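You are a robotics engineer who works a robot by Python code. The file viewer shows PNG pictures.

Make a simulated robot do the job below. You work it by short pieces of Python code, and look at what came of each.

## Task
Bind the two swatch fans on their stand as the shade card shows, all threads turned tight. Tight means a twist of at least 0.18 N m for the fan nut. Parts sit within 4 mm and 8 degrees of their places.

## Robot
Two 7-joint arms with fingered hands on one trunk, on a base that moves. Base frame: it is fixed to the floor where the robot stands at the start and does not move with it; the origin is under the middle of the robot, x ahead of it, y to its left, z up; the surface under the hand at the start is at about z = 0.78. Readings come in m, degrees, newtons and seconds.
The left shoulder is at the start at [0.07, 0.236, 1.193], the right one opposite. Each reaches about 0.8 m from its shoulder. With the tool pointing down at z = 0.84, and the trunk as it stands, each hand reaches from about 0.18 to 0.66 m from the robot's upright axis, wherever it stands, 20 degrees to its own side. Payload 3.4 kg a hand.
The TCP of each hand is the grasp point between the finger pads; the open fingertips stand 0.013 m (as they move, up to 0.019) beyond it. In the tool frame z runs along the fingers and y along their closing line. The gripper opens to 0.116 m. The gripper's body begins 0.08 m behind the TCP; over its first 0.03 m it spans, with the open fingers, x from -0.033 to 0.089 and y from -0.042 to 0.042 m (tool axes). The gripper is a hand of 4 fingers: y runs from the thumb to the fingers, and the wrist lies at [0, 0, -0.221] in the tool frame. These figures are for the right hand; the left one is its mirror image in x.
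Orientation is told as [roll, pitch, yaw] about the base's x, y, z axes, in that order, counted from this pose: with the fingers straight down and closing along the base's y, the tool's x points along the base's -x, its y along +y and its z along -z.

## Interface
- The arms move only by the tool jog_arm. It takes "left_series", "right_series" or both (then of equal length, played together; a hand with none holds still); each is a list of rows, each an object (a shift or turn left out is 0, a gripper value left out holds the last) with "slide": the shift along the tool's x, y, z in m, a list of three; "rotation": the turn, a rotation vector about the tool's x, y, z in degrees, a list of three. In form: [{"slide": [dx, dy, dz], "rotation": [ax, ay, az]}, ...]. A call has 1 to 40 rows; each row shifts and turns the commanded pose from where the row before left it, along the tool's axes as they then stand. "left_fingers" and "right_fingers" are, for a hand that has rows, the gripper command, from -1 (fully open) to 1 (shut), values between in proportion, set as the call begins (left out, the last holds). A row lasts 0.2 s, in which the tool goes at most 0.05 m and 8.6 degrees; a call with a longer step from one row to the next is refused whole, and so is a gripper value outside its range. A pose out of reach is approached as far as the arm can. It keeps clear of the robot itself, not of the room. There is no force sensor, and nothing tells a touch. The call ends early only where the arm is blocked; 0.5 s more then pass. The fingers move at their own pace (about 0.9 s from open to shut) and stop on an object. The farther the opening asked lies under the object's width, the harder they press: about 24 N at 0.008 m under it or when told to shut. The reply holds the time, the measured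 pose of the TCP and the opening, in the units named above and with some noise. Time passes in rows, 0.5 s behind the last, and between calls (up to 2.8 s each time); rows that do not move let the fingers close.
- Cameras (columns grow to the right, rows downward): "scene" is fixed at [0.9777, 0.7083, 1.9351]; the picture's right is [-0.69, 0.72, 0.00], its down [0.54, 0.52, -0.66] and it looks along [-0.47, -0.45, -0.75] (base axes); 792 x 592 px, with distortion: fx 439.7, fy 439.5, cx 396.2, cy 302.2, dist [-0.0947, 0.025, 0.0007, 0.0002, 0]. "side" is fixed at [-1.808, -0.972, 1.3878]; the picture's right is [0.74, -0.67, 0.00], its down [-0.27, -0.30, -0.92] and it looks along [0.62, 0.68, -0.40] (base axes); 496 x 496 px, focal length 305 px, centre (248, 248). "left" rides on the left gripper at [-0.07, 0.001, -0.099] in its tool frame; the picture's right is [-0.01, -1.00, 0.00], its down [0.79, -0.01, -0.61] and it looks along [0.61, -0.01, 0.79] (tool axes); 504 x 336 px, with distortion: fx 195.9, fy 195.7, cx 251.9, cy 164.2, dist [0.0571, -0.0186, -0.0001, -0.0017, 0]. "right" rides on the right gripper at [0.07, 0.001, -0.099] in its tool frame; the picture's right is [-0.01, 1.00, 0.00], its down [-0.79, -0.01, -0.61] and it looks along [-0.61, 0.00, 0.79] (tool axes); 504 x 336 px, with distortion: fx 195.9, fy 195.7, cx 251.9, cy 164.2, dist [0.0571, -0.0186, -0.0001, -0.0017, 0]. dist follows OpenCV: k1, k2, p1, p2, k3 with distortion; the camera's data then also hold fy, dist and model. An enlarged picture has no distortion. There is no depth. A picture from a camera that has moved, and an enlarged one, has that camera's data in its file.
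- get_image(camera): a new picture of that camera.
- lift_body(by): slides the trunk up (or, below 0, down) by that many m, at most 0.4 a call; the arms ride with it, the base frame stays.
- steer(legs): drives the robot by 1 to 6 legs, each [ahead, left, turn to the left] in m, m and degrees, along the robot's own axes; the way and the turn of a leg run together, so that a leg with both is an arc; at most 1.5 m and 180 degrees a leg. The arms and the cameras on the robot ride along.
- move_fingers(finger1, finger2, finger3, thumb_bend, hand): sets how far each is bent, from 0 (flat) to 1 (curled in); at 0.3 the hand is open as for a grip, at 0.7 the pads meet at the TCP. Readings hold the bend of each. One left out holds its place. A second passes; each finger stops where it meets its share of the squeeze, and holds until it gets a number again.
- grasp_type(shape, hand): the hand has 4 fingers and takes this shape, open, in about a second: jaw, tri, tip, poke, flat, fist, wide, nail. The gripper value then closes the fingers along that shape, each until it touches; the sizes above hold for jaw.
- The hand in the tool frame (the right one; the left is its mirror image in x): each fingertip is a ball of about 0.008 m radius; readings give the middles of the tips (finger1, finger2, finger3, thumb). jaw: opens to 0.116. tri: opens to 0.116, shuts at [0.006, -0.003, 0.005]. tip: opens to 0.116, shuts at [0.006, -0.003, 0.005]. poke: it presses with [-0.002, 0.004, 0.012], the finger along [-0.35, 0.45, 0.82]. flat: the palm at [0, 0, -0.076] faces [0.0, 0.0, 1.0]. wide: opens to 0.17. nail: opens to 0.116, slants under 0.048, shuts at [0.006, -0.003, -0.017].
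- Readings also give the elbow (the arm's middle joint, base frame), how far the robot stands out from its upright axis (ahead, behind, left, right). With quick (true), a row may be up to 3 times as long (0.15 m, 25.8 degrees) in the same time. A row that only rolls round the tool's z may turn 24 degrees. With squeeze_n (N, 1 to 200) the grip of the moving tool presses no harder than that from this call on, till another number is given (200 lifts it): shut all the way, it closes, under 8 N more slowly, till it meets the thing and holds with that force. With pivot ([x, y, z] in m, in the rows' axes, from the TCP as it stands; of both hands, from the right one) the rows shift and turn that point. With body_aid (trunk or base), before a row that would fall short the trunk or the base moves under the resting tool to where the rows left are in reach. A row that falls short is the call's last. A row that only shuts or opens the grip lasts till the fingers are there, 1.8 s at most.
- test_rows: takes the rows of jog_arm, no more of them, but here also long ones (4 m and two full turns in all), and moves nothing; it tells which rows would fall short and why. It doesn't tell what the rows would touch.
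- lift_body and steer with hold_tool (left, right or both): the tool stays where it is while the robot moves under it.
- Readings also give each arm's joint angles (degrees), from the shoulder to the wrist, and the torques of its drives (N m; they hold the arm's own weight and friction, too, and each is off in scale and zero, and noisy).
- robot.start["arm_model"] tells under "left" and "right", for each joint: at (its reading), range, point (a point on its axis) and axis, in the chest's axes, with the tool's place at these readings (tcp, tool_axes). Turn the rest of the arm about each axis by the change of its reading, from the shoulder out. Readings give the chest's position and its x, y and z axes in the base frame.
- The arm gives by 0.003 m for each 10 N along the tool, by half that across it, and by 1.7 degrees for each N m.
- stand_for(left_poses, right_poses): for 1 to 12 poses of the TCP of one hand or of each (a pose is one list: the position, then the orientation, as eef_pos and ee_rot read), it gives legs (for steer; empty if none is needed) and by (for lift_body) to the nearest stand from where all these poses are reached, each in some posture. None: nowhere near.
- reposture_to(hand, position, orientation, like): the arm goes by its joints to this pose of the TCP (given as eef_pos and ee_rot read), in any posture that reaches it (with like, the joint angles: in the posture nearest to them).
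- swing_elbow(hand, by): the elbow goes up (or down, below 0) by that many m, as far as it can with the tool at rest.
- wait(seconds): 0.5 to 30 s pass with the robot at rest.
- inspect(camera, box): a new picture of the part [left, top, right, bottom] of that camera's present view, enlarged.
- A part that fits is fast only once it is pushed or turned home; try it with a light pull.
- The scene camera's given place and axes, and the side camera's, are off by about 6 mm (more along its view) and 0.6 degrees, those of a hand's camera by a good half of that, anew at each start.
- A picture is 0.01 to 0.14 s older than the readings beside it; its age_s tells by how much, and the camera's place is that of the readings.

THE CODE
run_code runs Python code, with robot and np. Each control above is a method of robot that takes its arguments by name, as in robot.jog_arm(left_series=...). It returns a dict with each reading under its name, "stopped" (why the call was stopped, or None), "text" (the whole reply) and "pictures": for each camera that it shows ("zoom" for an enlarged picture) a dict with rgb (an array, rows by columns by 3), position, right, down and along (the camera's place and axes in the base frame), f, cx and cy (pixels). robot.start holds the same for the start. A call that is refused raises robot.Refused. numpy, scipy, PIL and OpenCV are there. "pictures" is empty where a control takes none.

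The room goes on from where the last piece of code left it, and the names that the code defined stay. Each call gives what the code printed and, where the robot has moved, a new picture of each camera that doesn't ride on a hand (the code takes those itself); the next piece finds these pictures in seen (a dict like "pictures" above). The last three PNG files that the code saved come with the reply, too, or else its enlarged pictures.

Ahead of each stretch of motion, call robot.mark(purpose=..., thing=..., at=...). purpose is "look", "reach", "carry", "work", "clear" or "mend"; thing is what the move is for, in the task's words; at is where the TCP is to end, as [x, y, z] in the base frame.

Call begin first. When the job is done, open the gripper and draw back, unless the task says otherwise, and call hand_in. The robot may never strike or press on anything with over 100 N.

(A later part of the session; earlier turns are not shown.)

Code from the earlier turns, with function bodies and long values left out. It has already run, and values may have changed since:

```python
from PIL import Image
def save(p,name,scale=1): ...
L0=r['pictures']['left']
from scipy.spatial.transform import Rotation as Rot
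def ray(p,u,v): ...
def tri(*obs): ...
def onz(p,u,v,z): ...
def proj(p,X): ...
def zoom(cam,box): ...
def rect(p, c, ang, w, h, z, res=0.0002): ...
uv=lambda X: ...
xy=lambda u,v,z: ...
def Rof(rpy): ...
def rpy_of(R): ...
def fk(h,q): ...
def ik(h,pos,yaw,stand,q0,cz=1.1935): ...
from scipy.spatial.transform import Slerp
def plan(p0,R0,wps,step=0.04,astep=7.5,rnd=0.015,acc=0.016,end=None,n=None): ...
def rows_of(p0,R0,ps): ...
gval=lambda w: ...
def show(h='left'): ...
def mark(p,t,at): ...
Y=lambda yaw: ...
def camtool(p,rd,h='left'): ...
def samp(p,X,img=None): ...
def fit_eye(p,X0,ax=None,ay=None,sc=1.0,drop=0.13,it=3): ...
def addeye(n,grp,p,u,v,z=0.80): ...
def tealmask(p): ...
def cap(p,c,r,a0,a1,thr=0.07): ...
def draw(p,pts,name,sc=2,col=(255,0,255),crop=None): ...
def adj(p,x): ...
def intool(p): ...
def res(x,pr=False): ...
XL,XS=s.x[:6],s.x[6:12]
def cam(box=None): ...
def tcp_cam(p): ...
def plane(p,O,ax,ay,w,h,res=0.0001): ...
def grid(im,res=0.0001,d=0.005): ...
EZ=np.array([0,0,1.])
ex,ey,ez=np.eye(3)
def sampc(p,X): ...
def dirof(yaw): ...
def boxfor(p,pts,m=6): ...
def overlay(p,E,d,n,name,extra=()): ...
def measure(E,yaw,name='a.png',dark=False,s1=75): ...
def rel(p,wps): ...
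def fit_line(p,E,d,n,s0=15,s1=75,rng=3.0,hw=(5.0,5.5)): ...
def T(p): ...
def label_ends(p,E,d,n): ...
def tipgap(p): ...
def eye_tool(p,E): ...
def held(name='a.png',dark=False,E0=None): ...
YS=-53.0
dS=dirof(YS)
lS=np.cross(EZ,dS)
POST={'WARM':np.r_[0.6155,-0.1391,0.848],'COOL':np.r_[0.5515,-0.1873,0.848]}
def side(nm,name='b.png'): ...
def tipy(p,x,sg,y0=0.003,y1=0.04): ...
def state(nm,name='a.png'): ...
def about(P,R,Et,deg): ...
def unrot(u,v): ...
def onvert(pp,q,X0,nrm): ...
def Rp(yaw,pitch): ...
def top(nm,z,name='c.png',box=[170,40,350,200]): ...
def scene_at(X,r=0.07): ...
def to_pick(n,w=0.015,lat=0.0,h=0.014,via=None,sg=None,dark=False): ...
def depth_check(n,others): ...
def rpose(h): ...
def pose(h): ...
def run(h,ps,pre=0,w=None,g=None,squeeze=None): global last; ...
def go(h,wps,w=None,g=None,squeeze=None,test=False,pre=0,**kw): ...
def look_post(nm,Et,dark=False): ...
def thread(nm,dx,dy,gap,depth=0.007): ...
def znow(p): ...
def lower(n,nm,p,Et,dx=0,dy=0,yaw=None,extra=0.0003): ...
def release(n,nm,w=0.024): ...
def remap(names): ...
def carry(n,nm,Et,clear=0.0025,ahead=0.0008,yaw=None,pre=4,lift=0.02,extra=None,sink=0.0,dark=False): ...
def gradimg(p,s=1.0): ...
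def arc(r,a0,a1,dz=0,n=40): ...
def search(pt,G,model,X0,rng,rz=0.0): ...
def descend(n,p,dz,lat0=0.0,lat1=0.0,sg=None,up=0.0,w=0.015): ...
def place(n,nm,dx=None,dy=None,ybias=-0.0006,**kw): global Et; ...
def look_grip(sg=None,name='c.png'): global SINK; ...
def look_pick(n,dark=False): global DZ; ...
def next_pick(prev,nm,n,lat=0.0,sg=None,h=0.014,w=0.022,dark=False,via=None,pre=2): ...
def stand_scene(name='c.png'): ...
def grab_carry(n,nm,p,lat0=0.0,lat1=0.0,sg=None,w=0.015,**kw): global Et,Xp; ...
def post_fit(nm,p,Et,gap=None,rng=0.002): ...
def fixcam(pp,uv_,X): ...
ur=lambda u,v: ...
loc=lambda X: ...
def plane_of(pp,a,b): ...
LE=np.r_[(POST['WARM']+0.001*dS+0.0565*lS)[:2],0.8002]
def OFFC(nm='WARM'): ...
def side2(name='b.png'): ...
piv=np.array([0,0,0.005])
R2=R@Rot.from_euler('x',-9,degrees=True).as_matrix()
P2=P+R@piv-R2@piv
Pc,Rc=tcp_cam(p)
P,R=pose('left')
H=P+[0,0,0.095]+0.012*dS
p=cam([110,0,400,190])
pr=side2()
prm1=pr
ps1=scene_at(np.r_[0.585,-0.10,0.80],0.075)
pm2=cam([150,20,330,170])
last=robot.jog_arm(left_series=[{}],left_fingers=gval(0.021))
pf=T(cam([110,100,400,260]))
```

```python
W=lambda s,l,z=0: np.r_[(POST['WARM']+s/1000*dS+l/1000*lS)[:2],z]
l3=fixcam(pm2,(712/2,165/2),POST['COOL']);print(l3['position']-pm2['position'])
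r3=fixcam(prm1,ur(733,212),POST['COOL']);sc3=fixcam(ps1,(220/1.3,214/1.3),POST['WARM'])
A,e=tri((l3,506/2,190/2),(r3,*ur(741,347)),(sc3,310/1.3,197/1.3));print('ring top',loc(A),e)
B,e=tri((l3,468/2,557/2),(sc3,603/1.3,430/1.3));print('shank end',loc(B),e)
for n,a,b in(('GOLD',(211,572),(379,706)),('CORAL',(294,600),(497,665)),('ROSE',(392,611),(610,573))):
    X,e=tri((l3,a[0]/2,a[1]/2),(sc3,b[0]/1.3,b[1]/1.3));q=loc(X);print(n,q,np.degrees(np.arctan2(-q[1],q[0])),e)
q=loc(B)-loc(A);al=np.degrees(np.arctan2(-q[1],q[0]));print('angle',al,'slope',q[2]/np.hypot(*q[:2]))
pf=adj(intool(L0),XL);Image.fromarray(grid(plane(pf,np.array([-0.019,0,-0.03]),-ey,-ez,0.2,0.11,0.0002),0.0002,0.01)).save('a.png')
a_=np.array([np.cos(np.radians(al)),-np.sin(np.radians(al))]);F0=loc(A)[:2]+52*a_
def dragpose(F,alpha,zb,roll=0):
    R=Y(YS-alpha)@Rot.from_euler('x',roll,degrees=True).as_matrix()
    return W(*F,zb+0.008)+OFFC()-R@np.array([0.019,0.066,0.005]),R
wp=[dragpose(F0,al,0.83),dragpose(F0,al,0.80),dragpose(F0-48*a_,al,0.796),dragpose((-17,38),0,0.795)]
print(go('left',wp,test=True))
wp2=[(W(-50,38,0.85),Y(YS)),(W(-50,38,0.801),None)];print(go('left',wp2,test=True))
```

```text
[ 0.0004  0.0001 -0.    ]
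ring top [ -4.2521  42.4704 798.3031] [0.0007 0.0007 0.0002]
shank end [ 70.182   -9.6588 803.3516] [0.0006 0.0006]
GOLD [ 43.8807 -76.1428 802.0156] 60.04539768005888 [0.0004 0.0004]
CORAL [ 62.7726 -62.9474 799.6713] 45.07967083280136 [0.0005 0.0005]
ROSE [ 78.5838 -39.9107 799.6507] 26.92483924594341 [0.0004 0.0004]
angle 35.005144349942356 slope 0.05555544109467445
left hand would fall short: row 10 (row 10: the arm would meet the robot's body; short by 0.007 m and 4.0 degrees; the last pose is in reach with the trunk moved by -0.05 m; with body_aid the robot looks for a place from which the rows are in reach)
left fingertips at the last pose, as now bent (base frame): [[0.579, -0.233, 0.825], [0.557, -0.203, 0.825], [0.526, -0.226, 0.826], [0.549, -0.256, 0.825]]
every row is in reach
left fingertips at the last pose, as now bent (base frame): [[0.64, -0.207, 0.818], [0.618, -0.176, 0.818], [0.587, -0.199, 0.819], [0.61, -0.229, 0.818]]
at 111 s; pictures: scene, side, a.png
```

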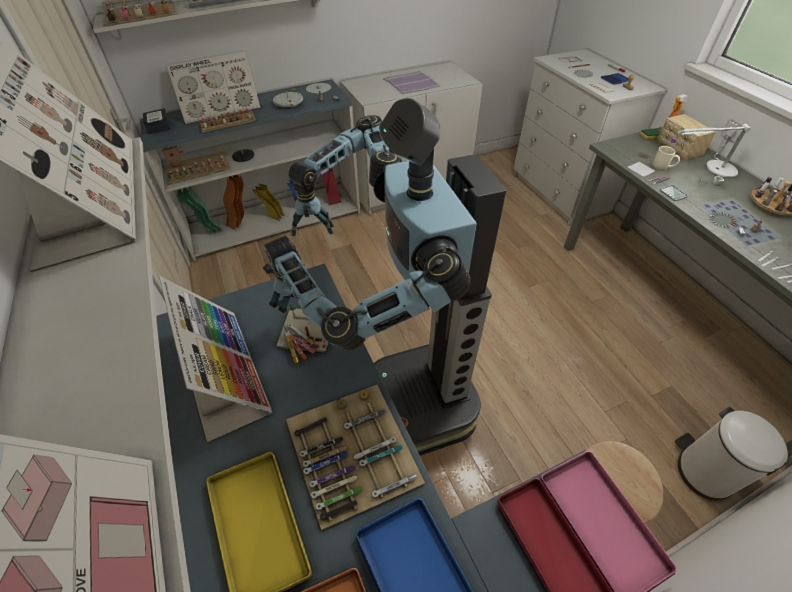

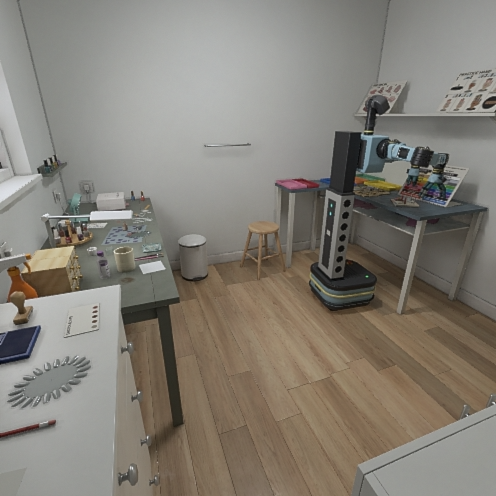

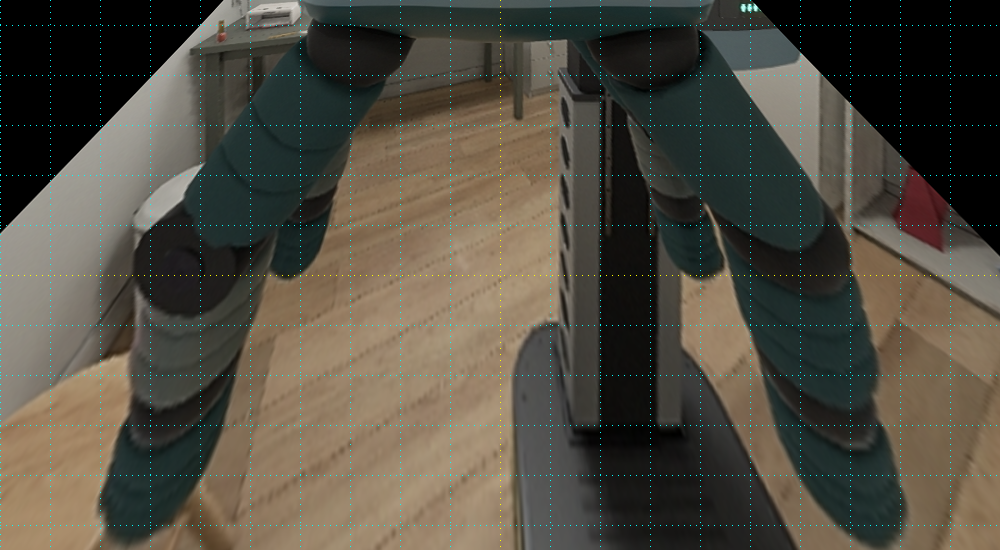

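```python
WD=0.092;YT=WD/2+0.008
def dragpose(F,alpha,zb,pitch=0):
    R=Rp(YS-alpha,-pitch)
    return W(*F,zb+0.008)+OFFC()-R@np.array([0.019,-YT,0.005]),R
wp=[dragpose(F0,al,0.865,2),dragpose(F0,al,0.808,2),dragpose(F0,al,0.7977,2),dragpose(F0-48*a_,al,0.797,2),dragpose((-17,38),0,0.795)]
print(go('left',wp,test=True))
for P_,R_ in wp: print([uv(P_+R_@np.array([x,YT+0.01,0.005])) for x in(-0.019,0.019)])
mark('mend','LEMON swatch stick',wp[2][0])
last=robot.grasp_type(shape='jaw',hand='left')
go('left',[(wp[0][0]+[0,0,0.012],wp[0][1]),wp[1]],w=WD,step=0.03,acc=0.01,end=0.005,rnd=0.005)
print(last['left_fingertips'])
p=cam([260,70,460,220]);save(p,'a.png',2);pt=T(p);Pc,Rc=tcp_cam(p);zt=(Rc.T@(W(*F0,0.8004)-Pc))[2];print('stick in tool',Rc.T@(W(*F0,0.8004)-Pc)*1000)
Image.fromarray(grid(plane(pt,np.array([0.0,-YT,zt]),-ey,-ex,0.08,0.11,0.000125),0.000125,0.005)).save('c.png');pr=side2()
```

```text
every row is in reach
left fingertips at the last pose, as now bent (base frame): [[0.676, -0.161, 0.825], [0.653, -0.131, 0.825], [0.622, -0.154, 0.826], [0.645, -0.184, 0.825]]
[array([0.7061, 0.1252, 0.8717]), array([0.6906, 0.1599, 0.873 ])]
[array([0.7061, 0.1252, 0.8147]), array([0.6906, 0.1599, 0.816 ])]
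[array([0.7061, 0.1252, 0.8044]), array([0.6906, 0.1599, 0.8057])]
[array([0.7256, 0.0813, 0.8037]), array([0.7102, 0.116 , 0.805 ])]
[array([0.7106, 0.1432, 0.803 ]), array([0.678 , 0.1628, 0.803 ])]
t 114.5 left [0.6373, -0.1308, 0.821] [0.0, 2.1, -88.2] w 0.0919 q [63.8, 3.1, -79.5, 63.5, -117.3, 88.0, -91.6] stop None
   reading-cmd mm [0.4 1.1 0.7] rows 8
[[-0.0186, 0.0538, 0.004], [0.0194, 0.0543, 0.0042], [0.0193, -0.0541, 0.0044], [-0.0186, -0.0534, 0.0047]]
stick in tool [ 17.7547 -53.9779  20.4448]
at 115 s; pictures: scene, side, a.png, c.png, b.png
```

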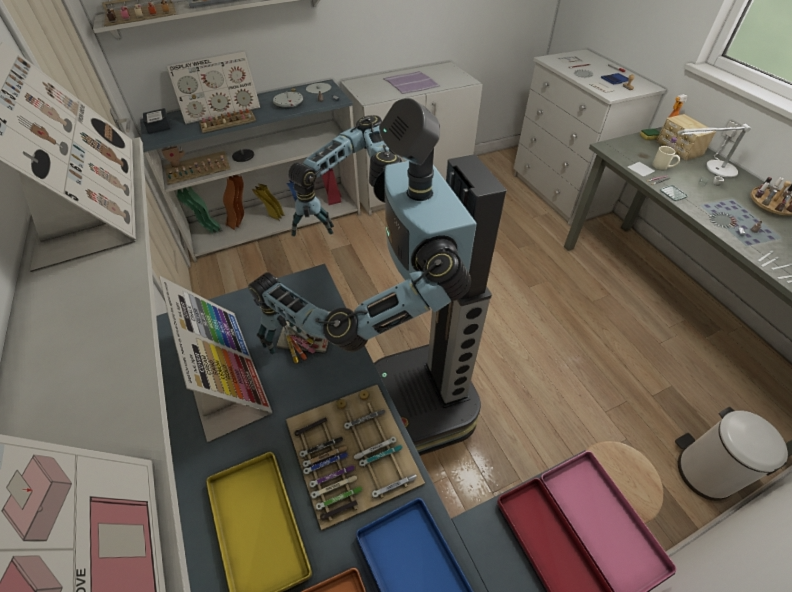

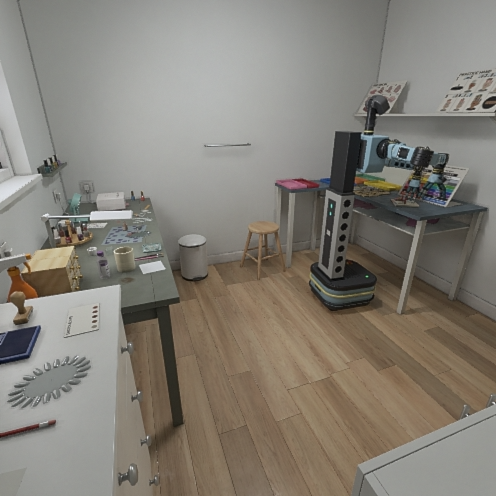

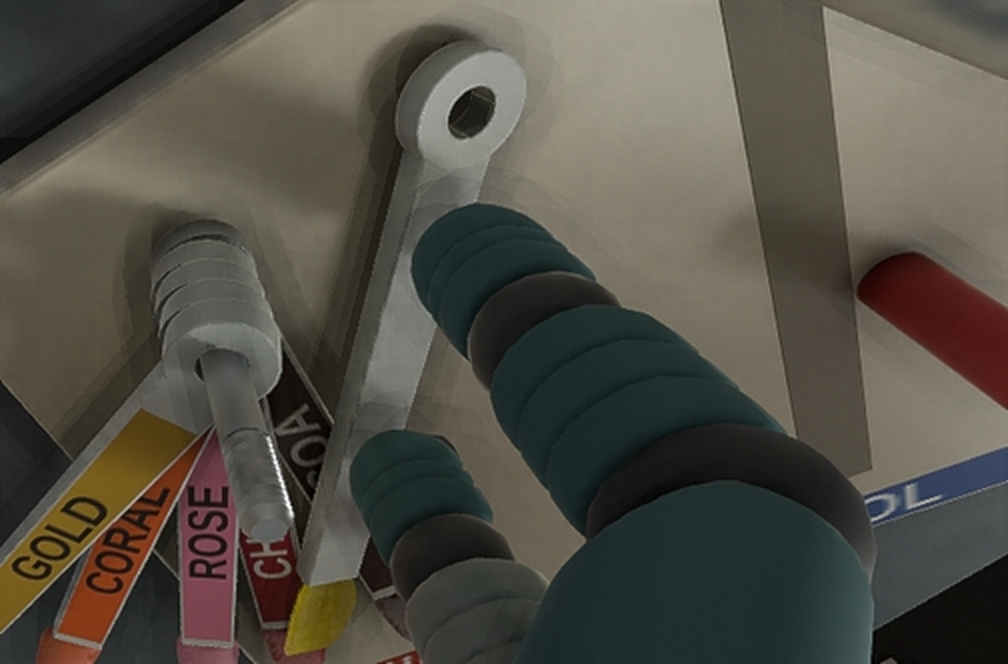

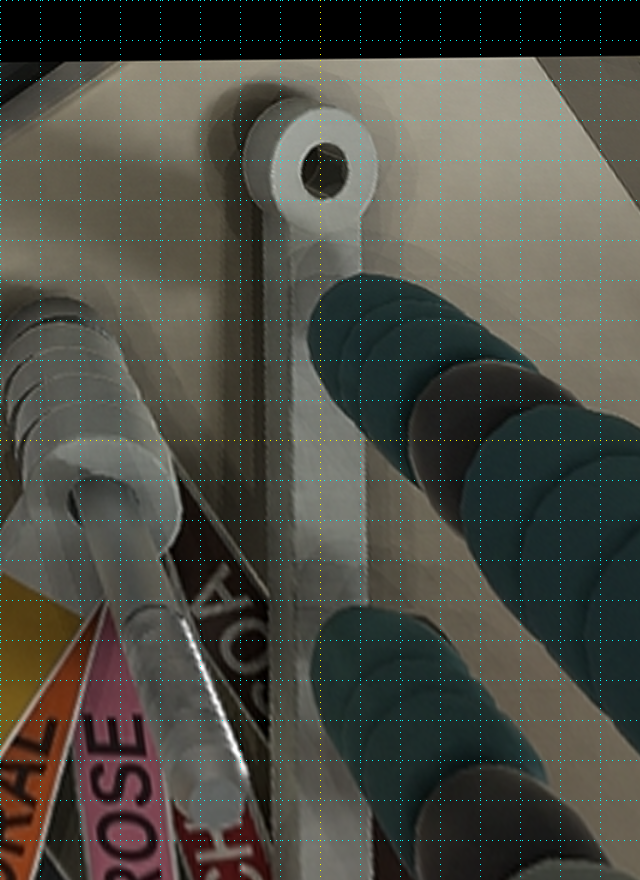

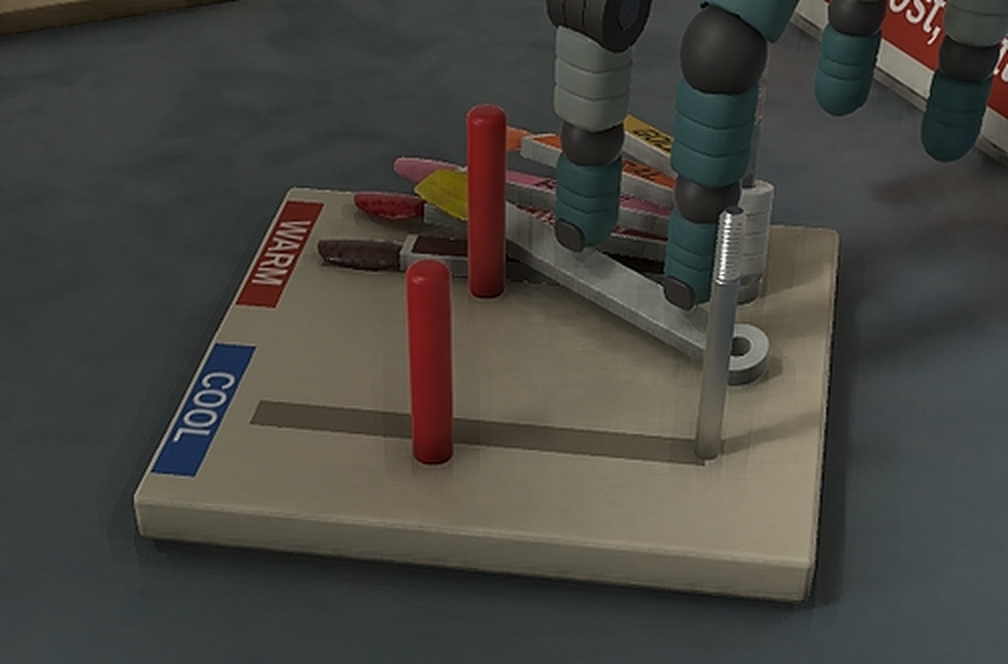

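```python
P,R=pose('left');c=R@np.array([0,-0.0006,0])
mark('mend','LEMON swatch stick',wp[3][0])
go('left',[(wp[2][0]+c-[0,0,0.0007],wp[2][1]),(wp[3][0]+c-[0,0,0.0007],wp[3][1])],step=0.006,acc=0.004,rnd=0)
print(last['left_fingertips'])
def lookdrag():
    p=cam([260,70,460,220]);save(p,'a.png',2);pt=T(p)
    Image.fromarray(grid(plane(pt,np.array([0.01,-YT,0.0115]),-ey,-ex,0.08,0.12,0.00015),0.00015,0.005)).save('c.png');pr=side2();return p
p=lookdrag()
```

```text
t 117.1 left [0.6371, -0.1798, 0.8097] [-0.5, 2.2, -88.3] w 0.092 q [66.2, -12.8, -79.5, 37.2, -116.3, 82.9, -100.7] stop None
   reading-cmd mm [-0.9  0.1  1.1] rows 11
[[-0.0186, 0.0538, 0.004], [0.0194, 0.0543, 0.0042], [0.019, -0.0527, 0.005], [-0.019, -0.0533, 0.0056]]
at 117 s; pictures: scene, side, a.png, c.png, b.png
```

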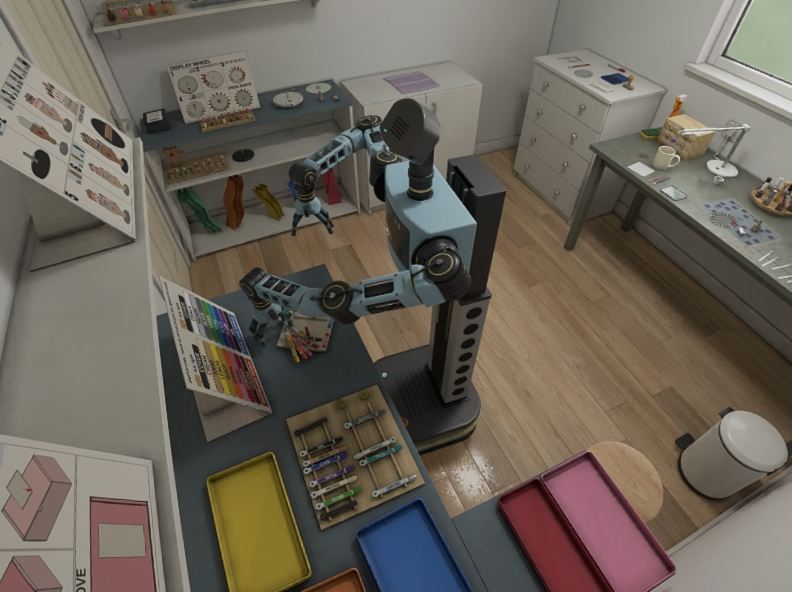

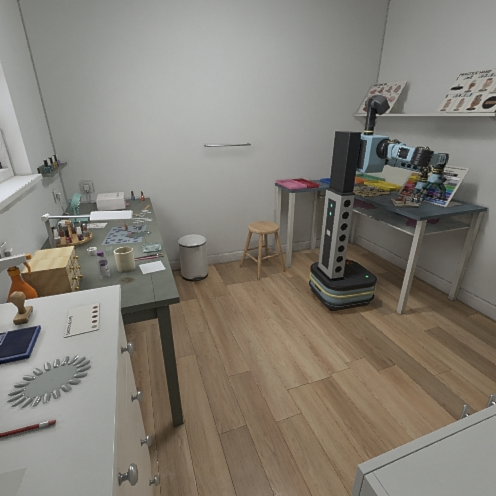

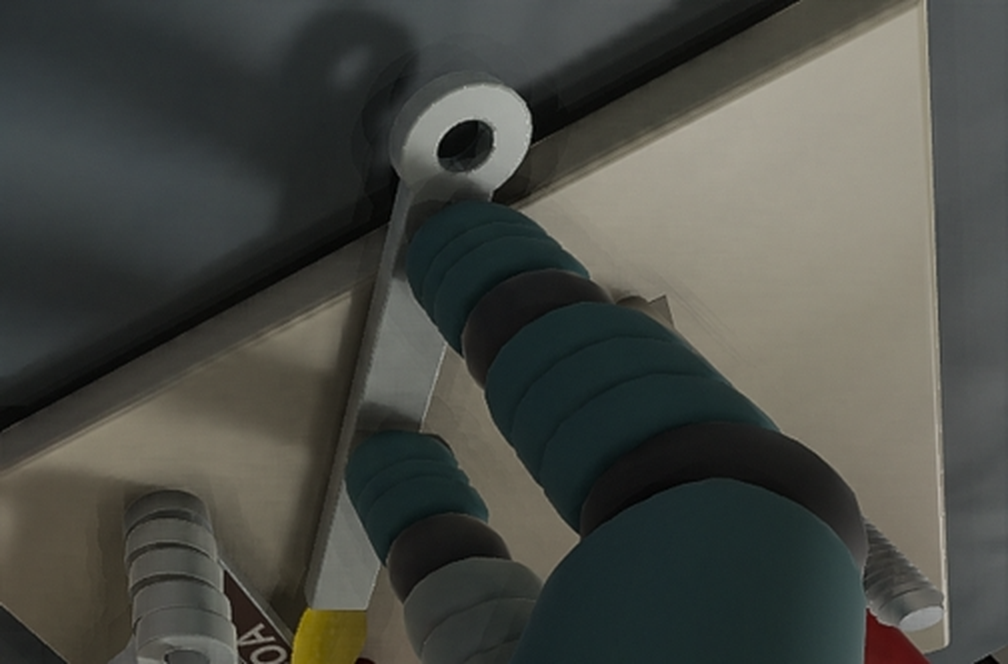

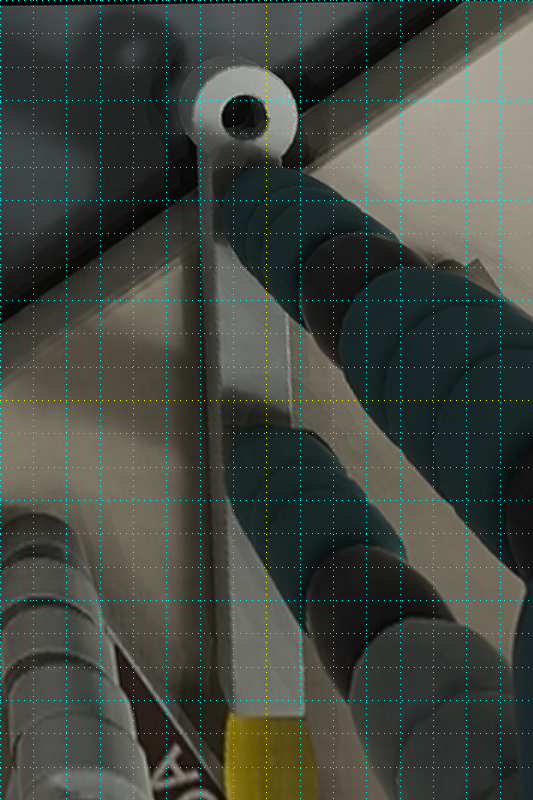

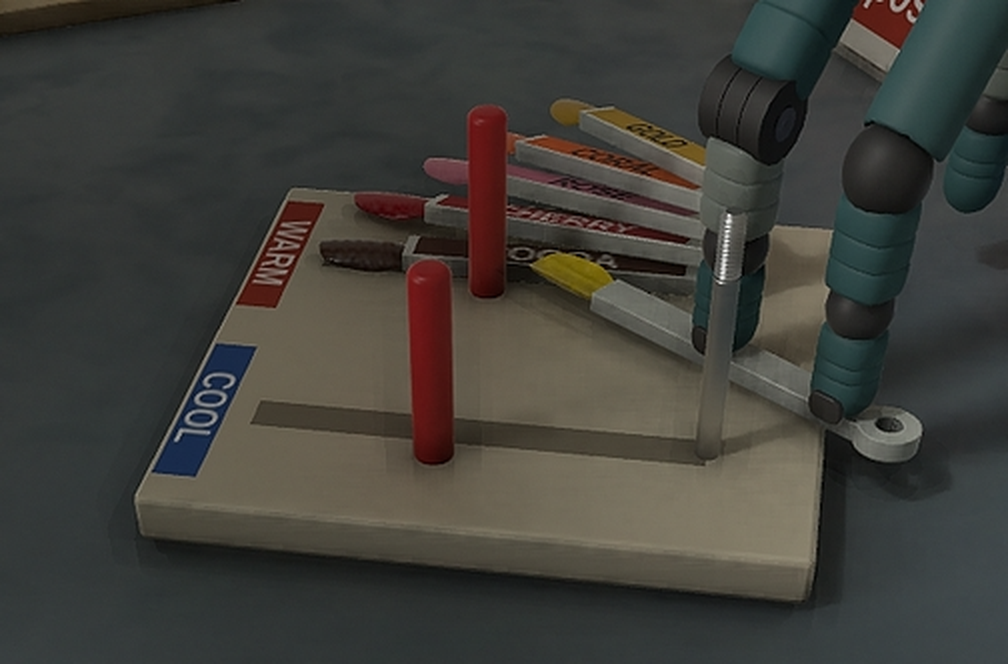

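```python
Pe,Re=dragpose((-17.5,38),0,0.7947,-0.5);Pm,Rm=dragpose((-7,40),12,0.7952,0.5)
mark('mend','LEMON swatch stick',Pe)
go('left',[(Pm+c,Rm),(Pe+c,Re)],step=0.012,astep=6,acc=0.006,rnd=0)
p=lookdrag()
```

```text
t 119.2 left [0.6483, -0.1583, 0.8098] [-0.3, -0.2, -53.3] w 0.0902 q [62.2, -2.8, -75.1, 52.6, -121.2, 84.6, -62.5] stop None
   reading-cmd mm [-1.3 -1.2  1.9] rows 7
at 119 s; pictures: scene, side, a.png, c.png, b.png
```

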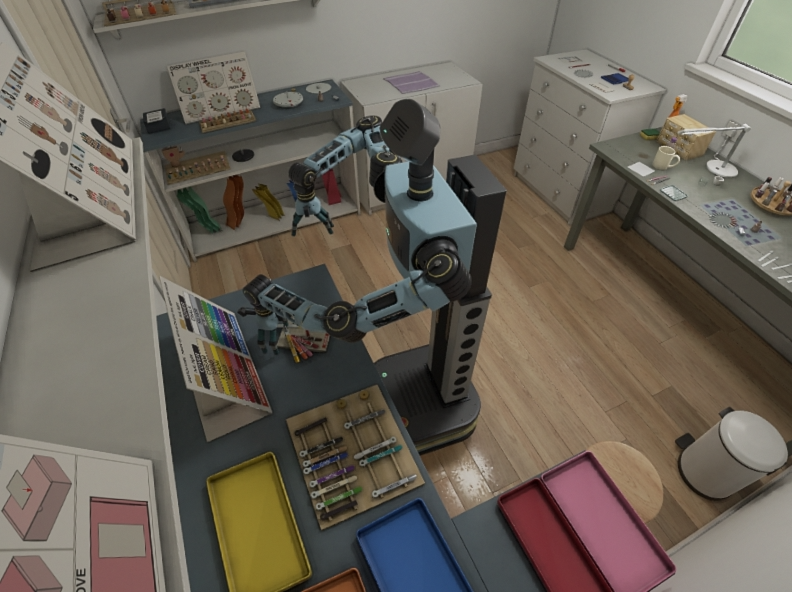

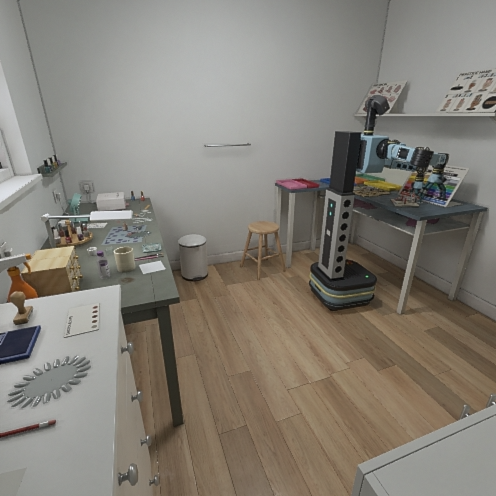

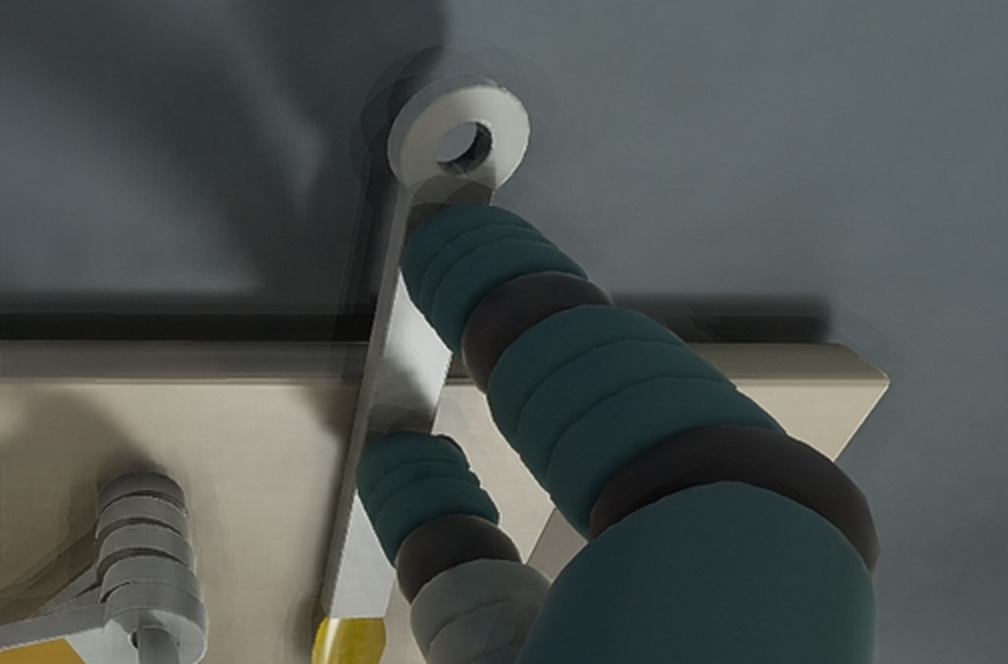

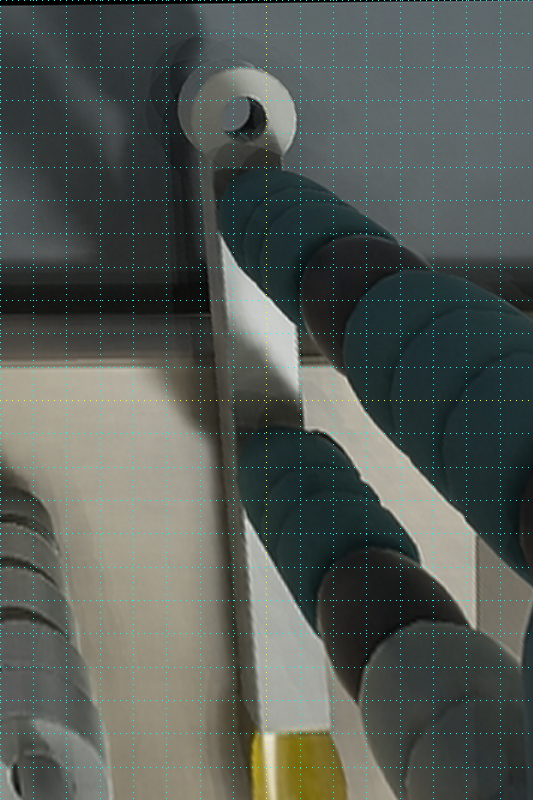

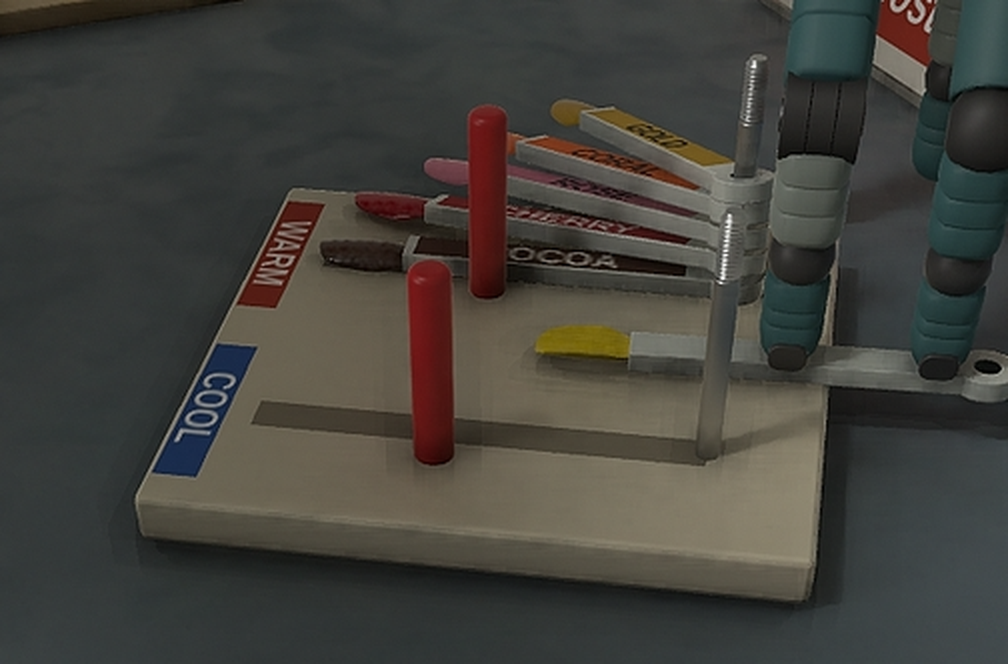

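```python
P,R=pose('left');Pc,Rc=tcp_cam(p)
El=Pc+Rc@np.array([-0.0323,-0.0512,0.0115]);El[2]=0.797;yl=rpy_of(Rc)[2]+4.6;print(loc(El),yl)
mark('mend','LEMON swatch stick',El+0.014*dirof(yl))
go('left',[(P+[0,0,0.008],None),(P+[0,0,0.012]-0.015*dS,None)],step=0.01,acc=0.008,rnd=0)
H=El+0.014*dirof(yl)+[0,0,0.019]+OFFC()
go('left',[(H,Y(yl))],w=0.021,step=0.02,acc=0.008)
full=cam();pe=cam(boxfor(full,[El-0.014*dS+0.016*lS,El-0.014*dS-0.016*lS,El+0.014*dS]));El,ri,ro,e=fit_eye(pe,El);print(loc(El),ri,ro,e)
p=cam([170,60,350,200]);o,a,sc=fit_line(p,El,dirof(yl),EZ,s0=12,s1=70,hw=(5.5,));yl+=np.degrees(a);print(o,yl,sc,eye_tool(p,El))
overlay(p,El,dirof(yl),EZ,'a.png',extra=[np.array([W(-27.5,l,0.792) for l in range(0,80,2)])])
```

```text
[-66.3574  35.6736 797.    ] -48.6458053848268
t 120.3 left [0.6575, -0.1703, 0.8186] [-0.1, -0.2, -53.2] w 0.0922 q [64.6, -6.6, -74.7, 45.7, -120.6, 84.4, -65.2] stop None
   reading-cmd mm [-1.1 -1.2 -1.3] rows 3
t 121.6 left [0.6169, -0.2017, 0.8161] [0.0, 0.2, -48.8] w 0.0231 q [64.8, -16.0, -75.8, 37.1, -121.3, 83.0, -59.2] stop None
   reading-cmd mm [-0.8 -0.1  0.1] rows 4
[-65.1273  37.5696 797.    ] 3.6767198569143886 7.803106668288607 0.0652379637982845
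-0.0016078947368421102 -49.80177286623109 0.28131259880389203 [-0.0147 -0.0023  0.018 ]
at 122 s; pictures: scene, side, a.png
```

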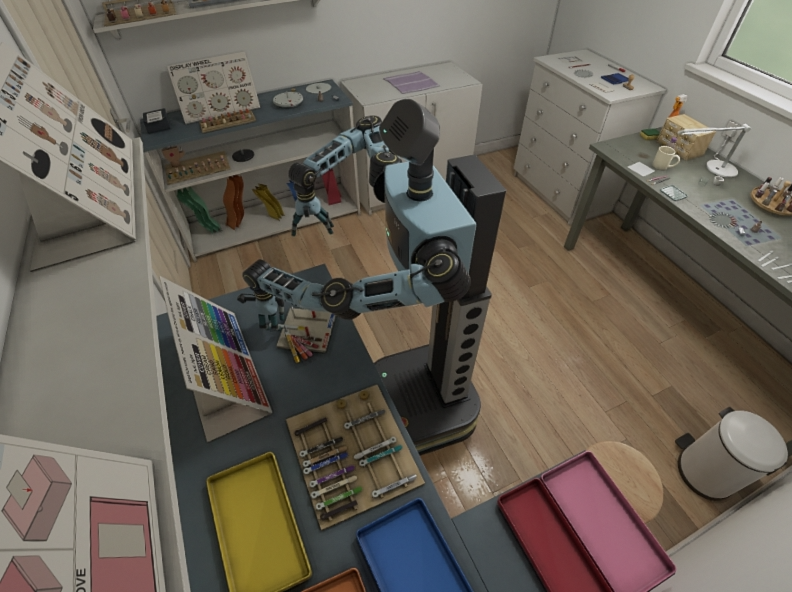

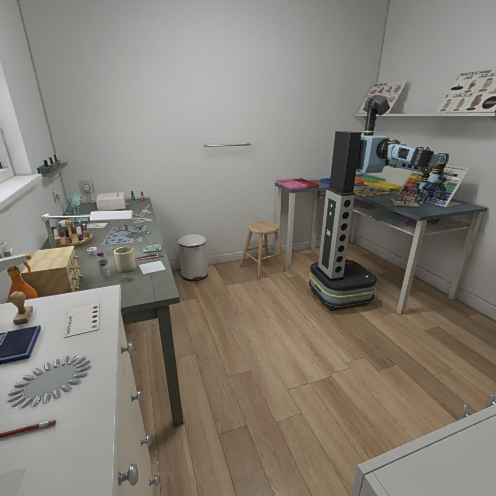

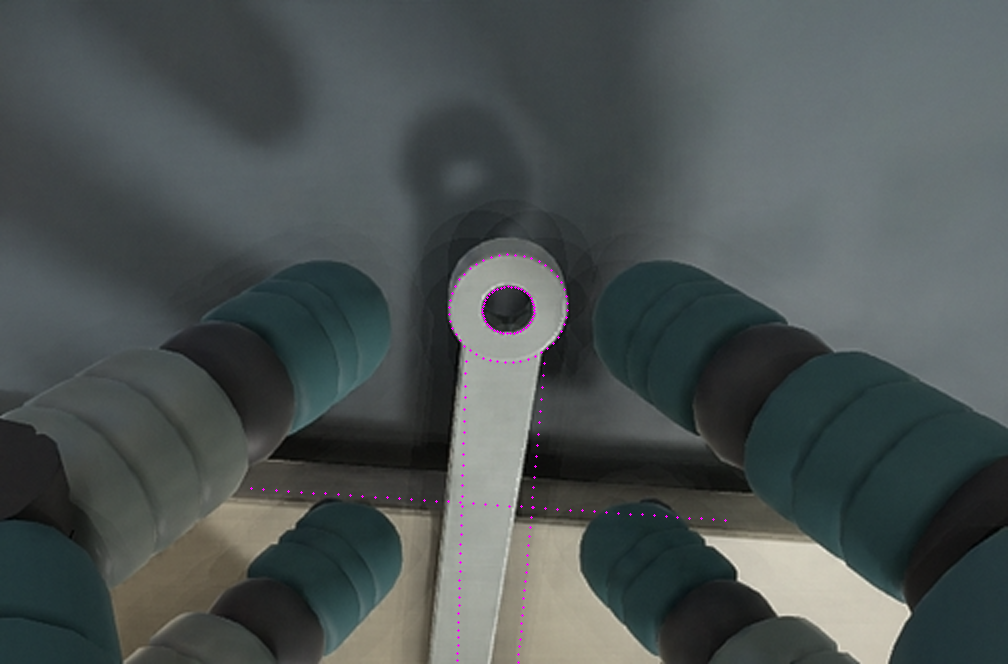

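```python
yl=-53.5;o,a,sc=fit_line(p,El,dirof(yl),EZ,s0=12,s1=66,hw=(5.5,),rng=1.5);yl+=np.degrees(a);print(o,yl,sc)
G=El+0.0122*dirof(yl)+[0,0,0.005-0.0028]
mark('mend','LEMON swatch stick',G)
go('left',rel(p,[(G+[0,0,0.007],Y(yl)),(G,None)]),step=0.006,acc=0.005,rnd=0)
p=cam([165,75,350,200]);pt=T(p)
Image.fromarray(grid(plane(pt,np.array([0.0,0,0.0025]),-ey,-ex,0.07,0.075,0.0001),0.0001,0.005)).save('a.png')
E,ri,ro,e=fit_eye(T(cam([228,110,288,154])),np.array([-0.0122,0,0.0025]));print(E*1000,ri,ro,e,'top at',2.5+(11.42/(ri+ro)-1)*100,znow(p),last['left_fingertips'])
pr=zoom('right',[165,225,250,285]);im=Image.fromarray(pr['rgb']).rotate(180);im.resize((im.width*2,im.height*2),Image.LANCZOS).save('b.png')
```

```text
-0.00024339622641509324 -53.77026311091077 0.7346153700895978
t 123.4 left [0.6182, -0.205, 0.8009] [-0.2, 0.0, -53.7] w 0.0205 q [64.3, -18.5, -76.6, 31.5, -120.9, 79.9, -66.2] stop None
   reading-cmd mm [-0.1 -0.8  0.8] rows 4
[-12.8816   0.4733   2.5   ] 3.6354916736824743 7.841615870398448 0.06174177020480709 top at 2.00242215765962 0.8001394596650317 [[-0.0192, 0.0188, 0.0051], [0.0196, 0.0177, 0.0053], [0.0192, -0.0194, 0.005], [-0.0196, -0.0175, 0.0052]]
at 123 s; pictures: scene, side, a.png, b.png
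```

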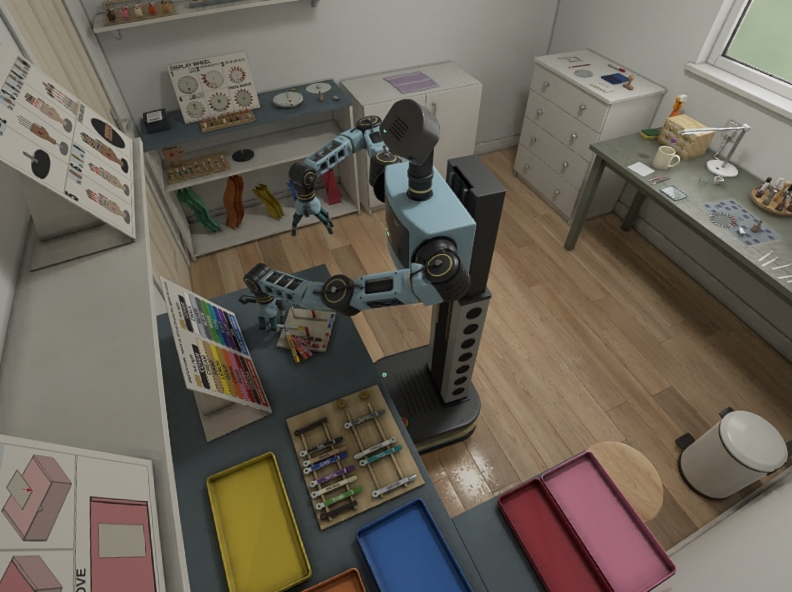

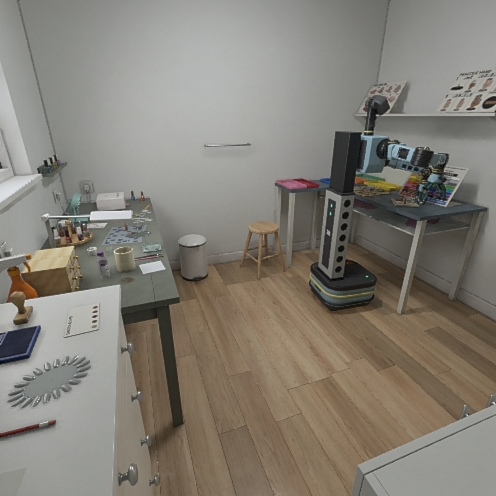

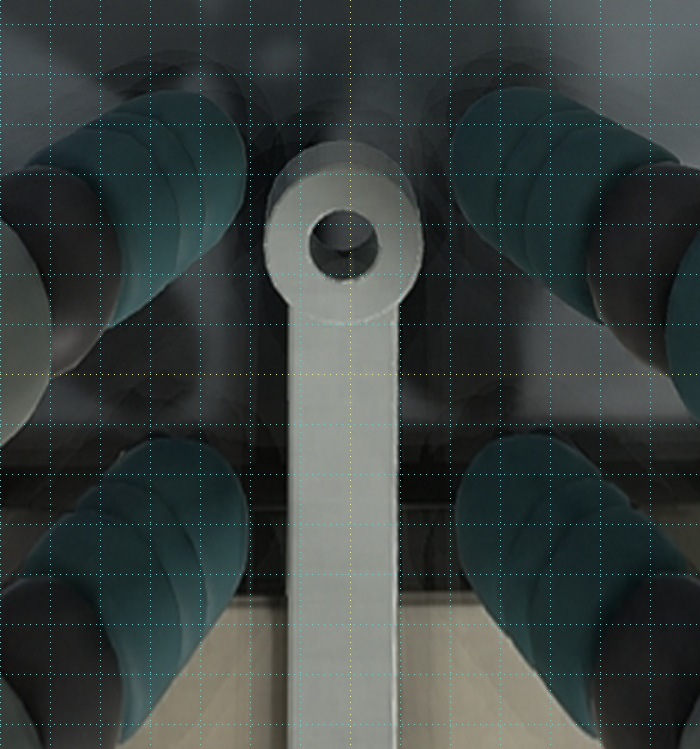

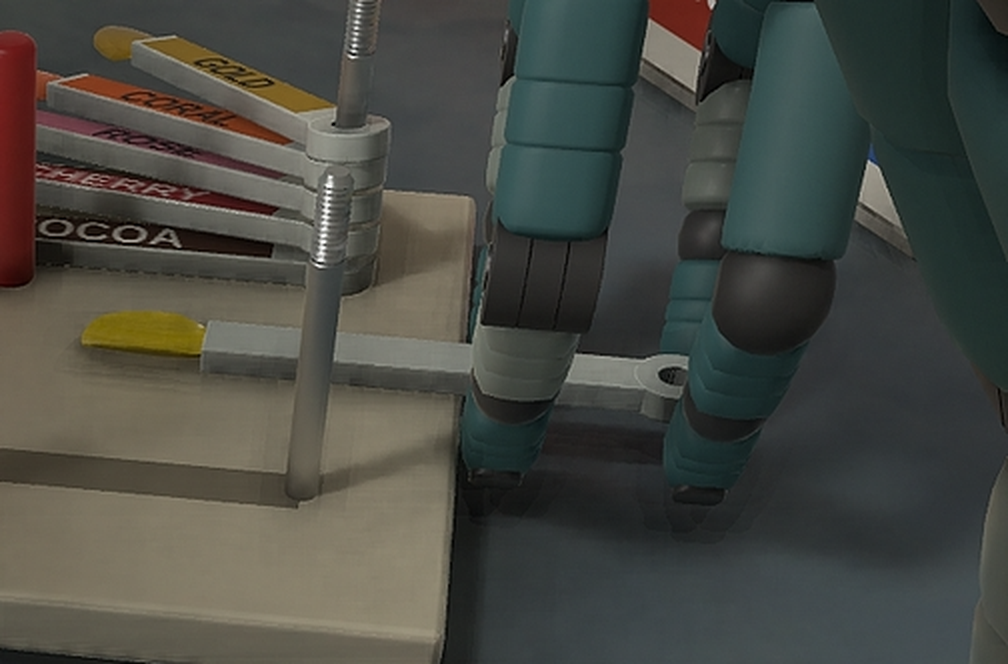

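```python
def Rh(az,roll):
    """right hand level, pointing along az; roll 0: camera below"""
    z=np.array([np.cos(np.radians(az)),np.sin(np.radians(az)),0]);x=-EZ;R=np.stack([x,np.cross(z,x),z],1)
    return R@Rot.from_euler('z',roll,degrees=True).as_matrix()
PIN=np.array([0.019,0,0.0045])
def hand_over(az,uvL,z,r0):
    Eh=xy(*uvL,z);d=dirof(az);Gp=Eh+0.067*d
    pp=lambda r,back=0:(Gp+back*d-Rh(az,r)@PIN,Rh(az,r))
    Pr,Rr=pose('right');a=pp(r0,0.075)
    mid=((Pr+a[0])/2+[0,0,0.05],Slerp([0,1],Rot.from_matrix([Rr,a[1]]))(0.5).as_matrix())
    return Eh,[mid,a,pp(r0)]+[pp(r0-np.sign(r0)*k) for k in(45,90,135,180)]
for az in(15,35):
  for r0 in(90,-90):
    Eh,wp=hand_over(az,(0.61,0.31),0.93,r0);p0,R0=pose('right')
    t=robot.test_rows(right_series=rows_of(p0,R0,wp));print(az,r0,t['text'][:330].split('\n')[0],[k for k in t.keys()])
```

```text
15 90 every row is in reach ['stopped', 'text', 'every row is in reach', 'right fingertips at the last pose, as now bent (base frame)', 'pictures']
15 -90 right hand would fall short: row 1, 2, 3, 4, 5, 6 (row 1: joint 4 at its end (1 is at the shoulder); short by 0.192 m and 42.0 degrees; another posture of the arm reaches the last pose; with body_aid the robot looks for a place from which the rows are in reach) ['stopped', 'text', 'right hand would fall short', 'right fingertips at the last pose, as now bent (base frame)', 'pictures']
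35 90 right hand would fall short: row 2, 3, 4, 5, 6 (row 2: the arm would meet the other arm; short by 0.057 m and 17.0 degrees; another posture of the arm reaches the last pose; with body_aid the robot looks for a place from which the rows are in reach) ['stopped', 'text', 'right hand would fall short', 'right fingertips at the last pose, as now bent (base frame)', 'pictures']
35 -90 right hand would fall short: row 1, 2, 3, 4, 5 (row 1: joint 4 at its end (1 is at the shoulder); short by 0.168 m and 44.0 degrees; another posture of the arm reaches the last pose; with body_aid the robot looks for a place from which the rows are in reach) ['stopped', 'text', 'right hand would fall short', 'right fingertips at the last pose, as now bent (base frame)', 'pictures']
at 123 s; pictures: scene, side
```

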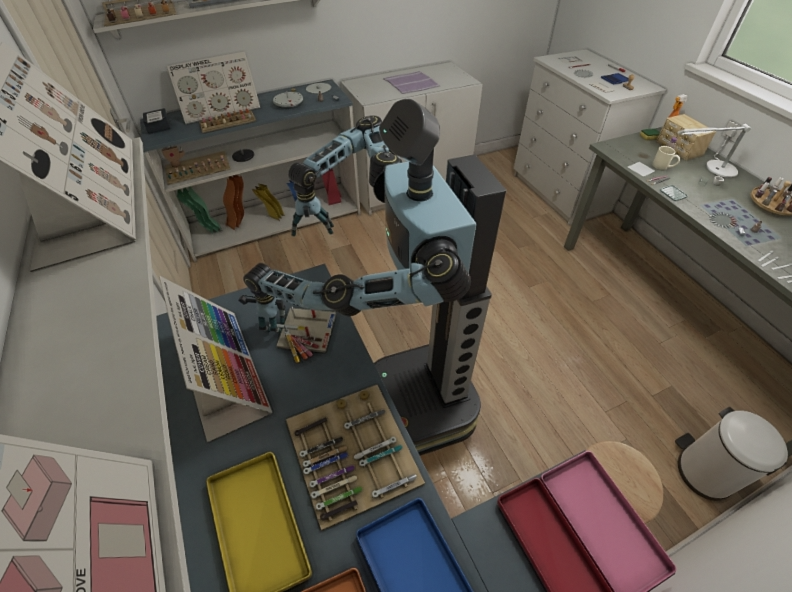

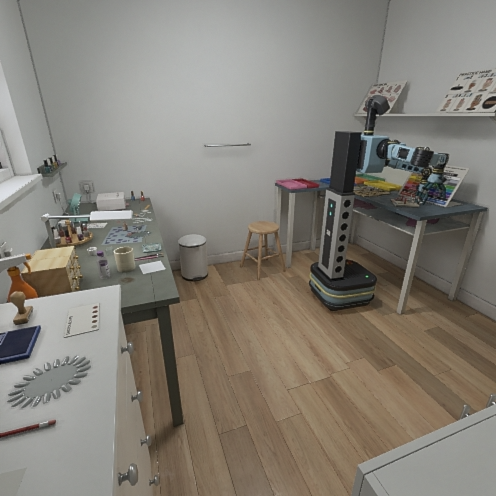

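```python
AZ=15;Eh,wpR=hand_over(AZ,(0.61,0.31),0.93,90)
P,R=pose('left');EtL=np.array([-0.0125,0,0.0025]);H=Eh-Y(AZ)@EtL
mark('mend','LEMON swatch stick',H)
ps=[(P,R)]*5+plan(P,R,[(P+[0,0,0.085],None),(H,Y(AZ))],step=0.035,acc=0.008,rnd=0.006)
print(robot.test_rows(left_series=rows_of(P,R,ps))['text'][:60])
run('left',ps,g=1.0,squeeze=6);print(last['left_fingertips'])
p=cam([165,75,350,235]);pt=T(p)
Image.fromarray(grid(plane(pt,np.array([0.03,0,0.0025]),-ey,-ex,0.07,0.13,0.00015),0.00015,0.005)).save('a.png')
```

```text
every row is in reach
left fingertips at the last pose, as n
t 129.1 left [0.6697, 0.0543, 0.933] [0.0, 0.1, 15.0] w 0.0078 q [62.1, 45.0, -64.7, 111.4, -106.6, 101.1, 13.1] stop None
   reading-cmd mm [ 0.1 -1.4  0.5] rows 20
[[-0.019, 0.0126, 0.0036], [0.0192, 0.0116, 0.0044], [0.019, -0.0114, 0.004], [-0.0192, -0.0114, 0.0056]]
at 129 s; pictures: scene, side, a.png
```

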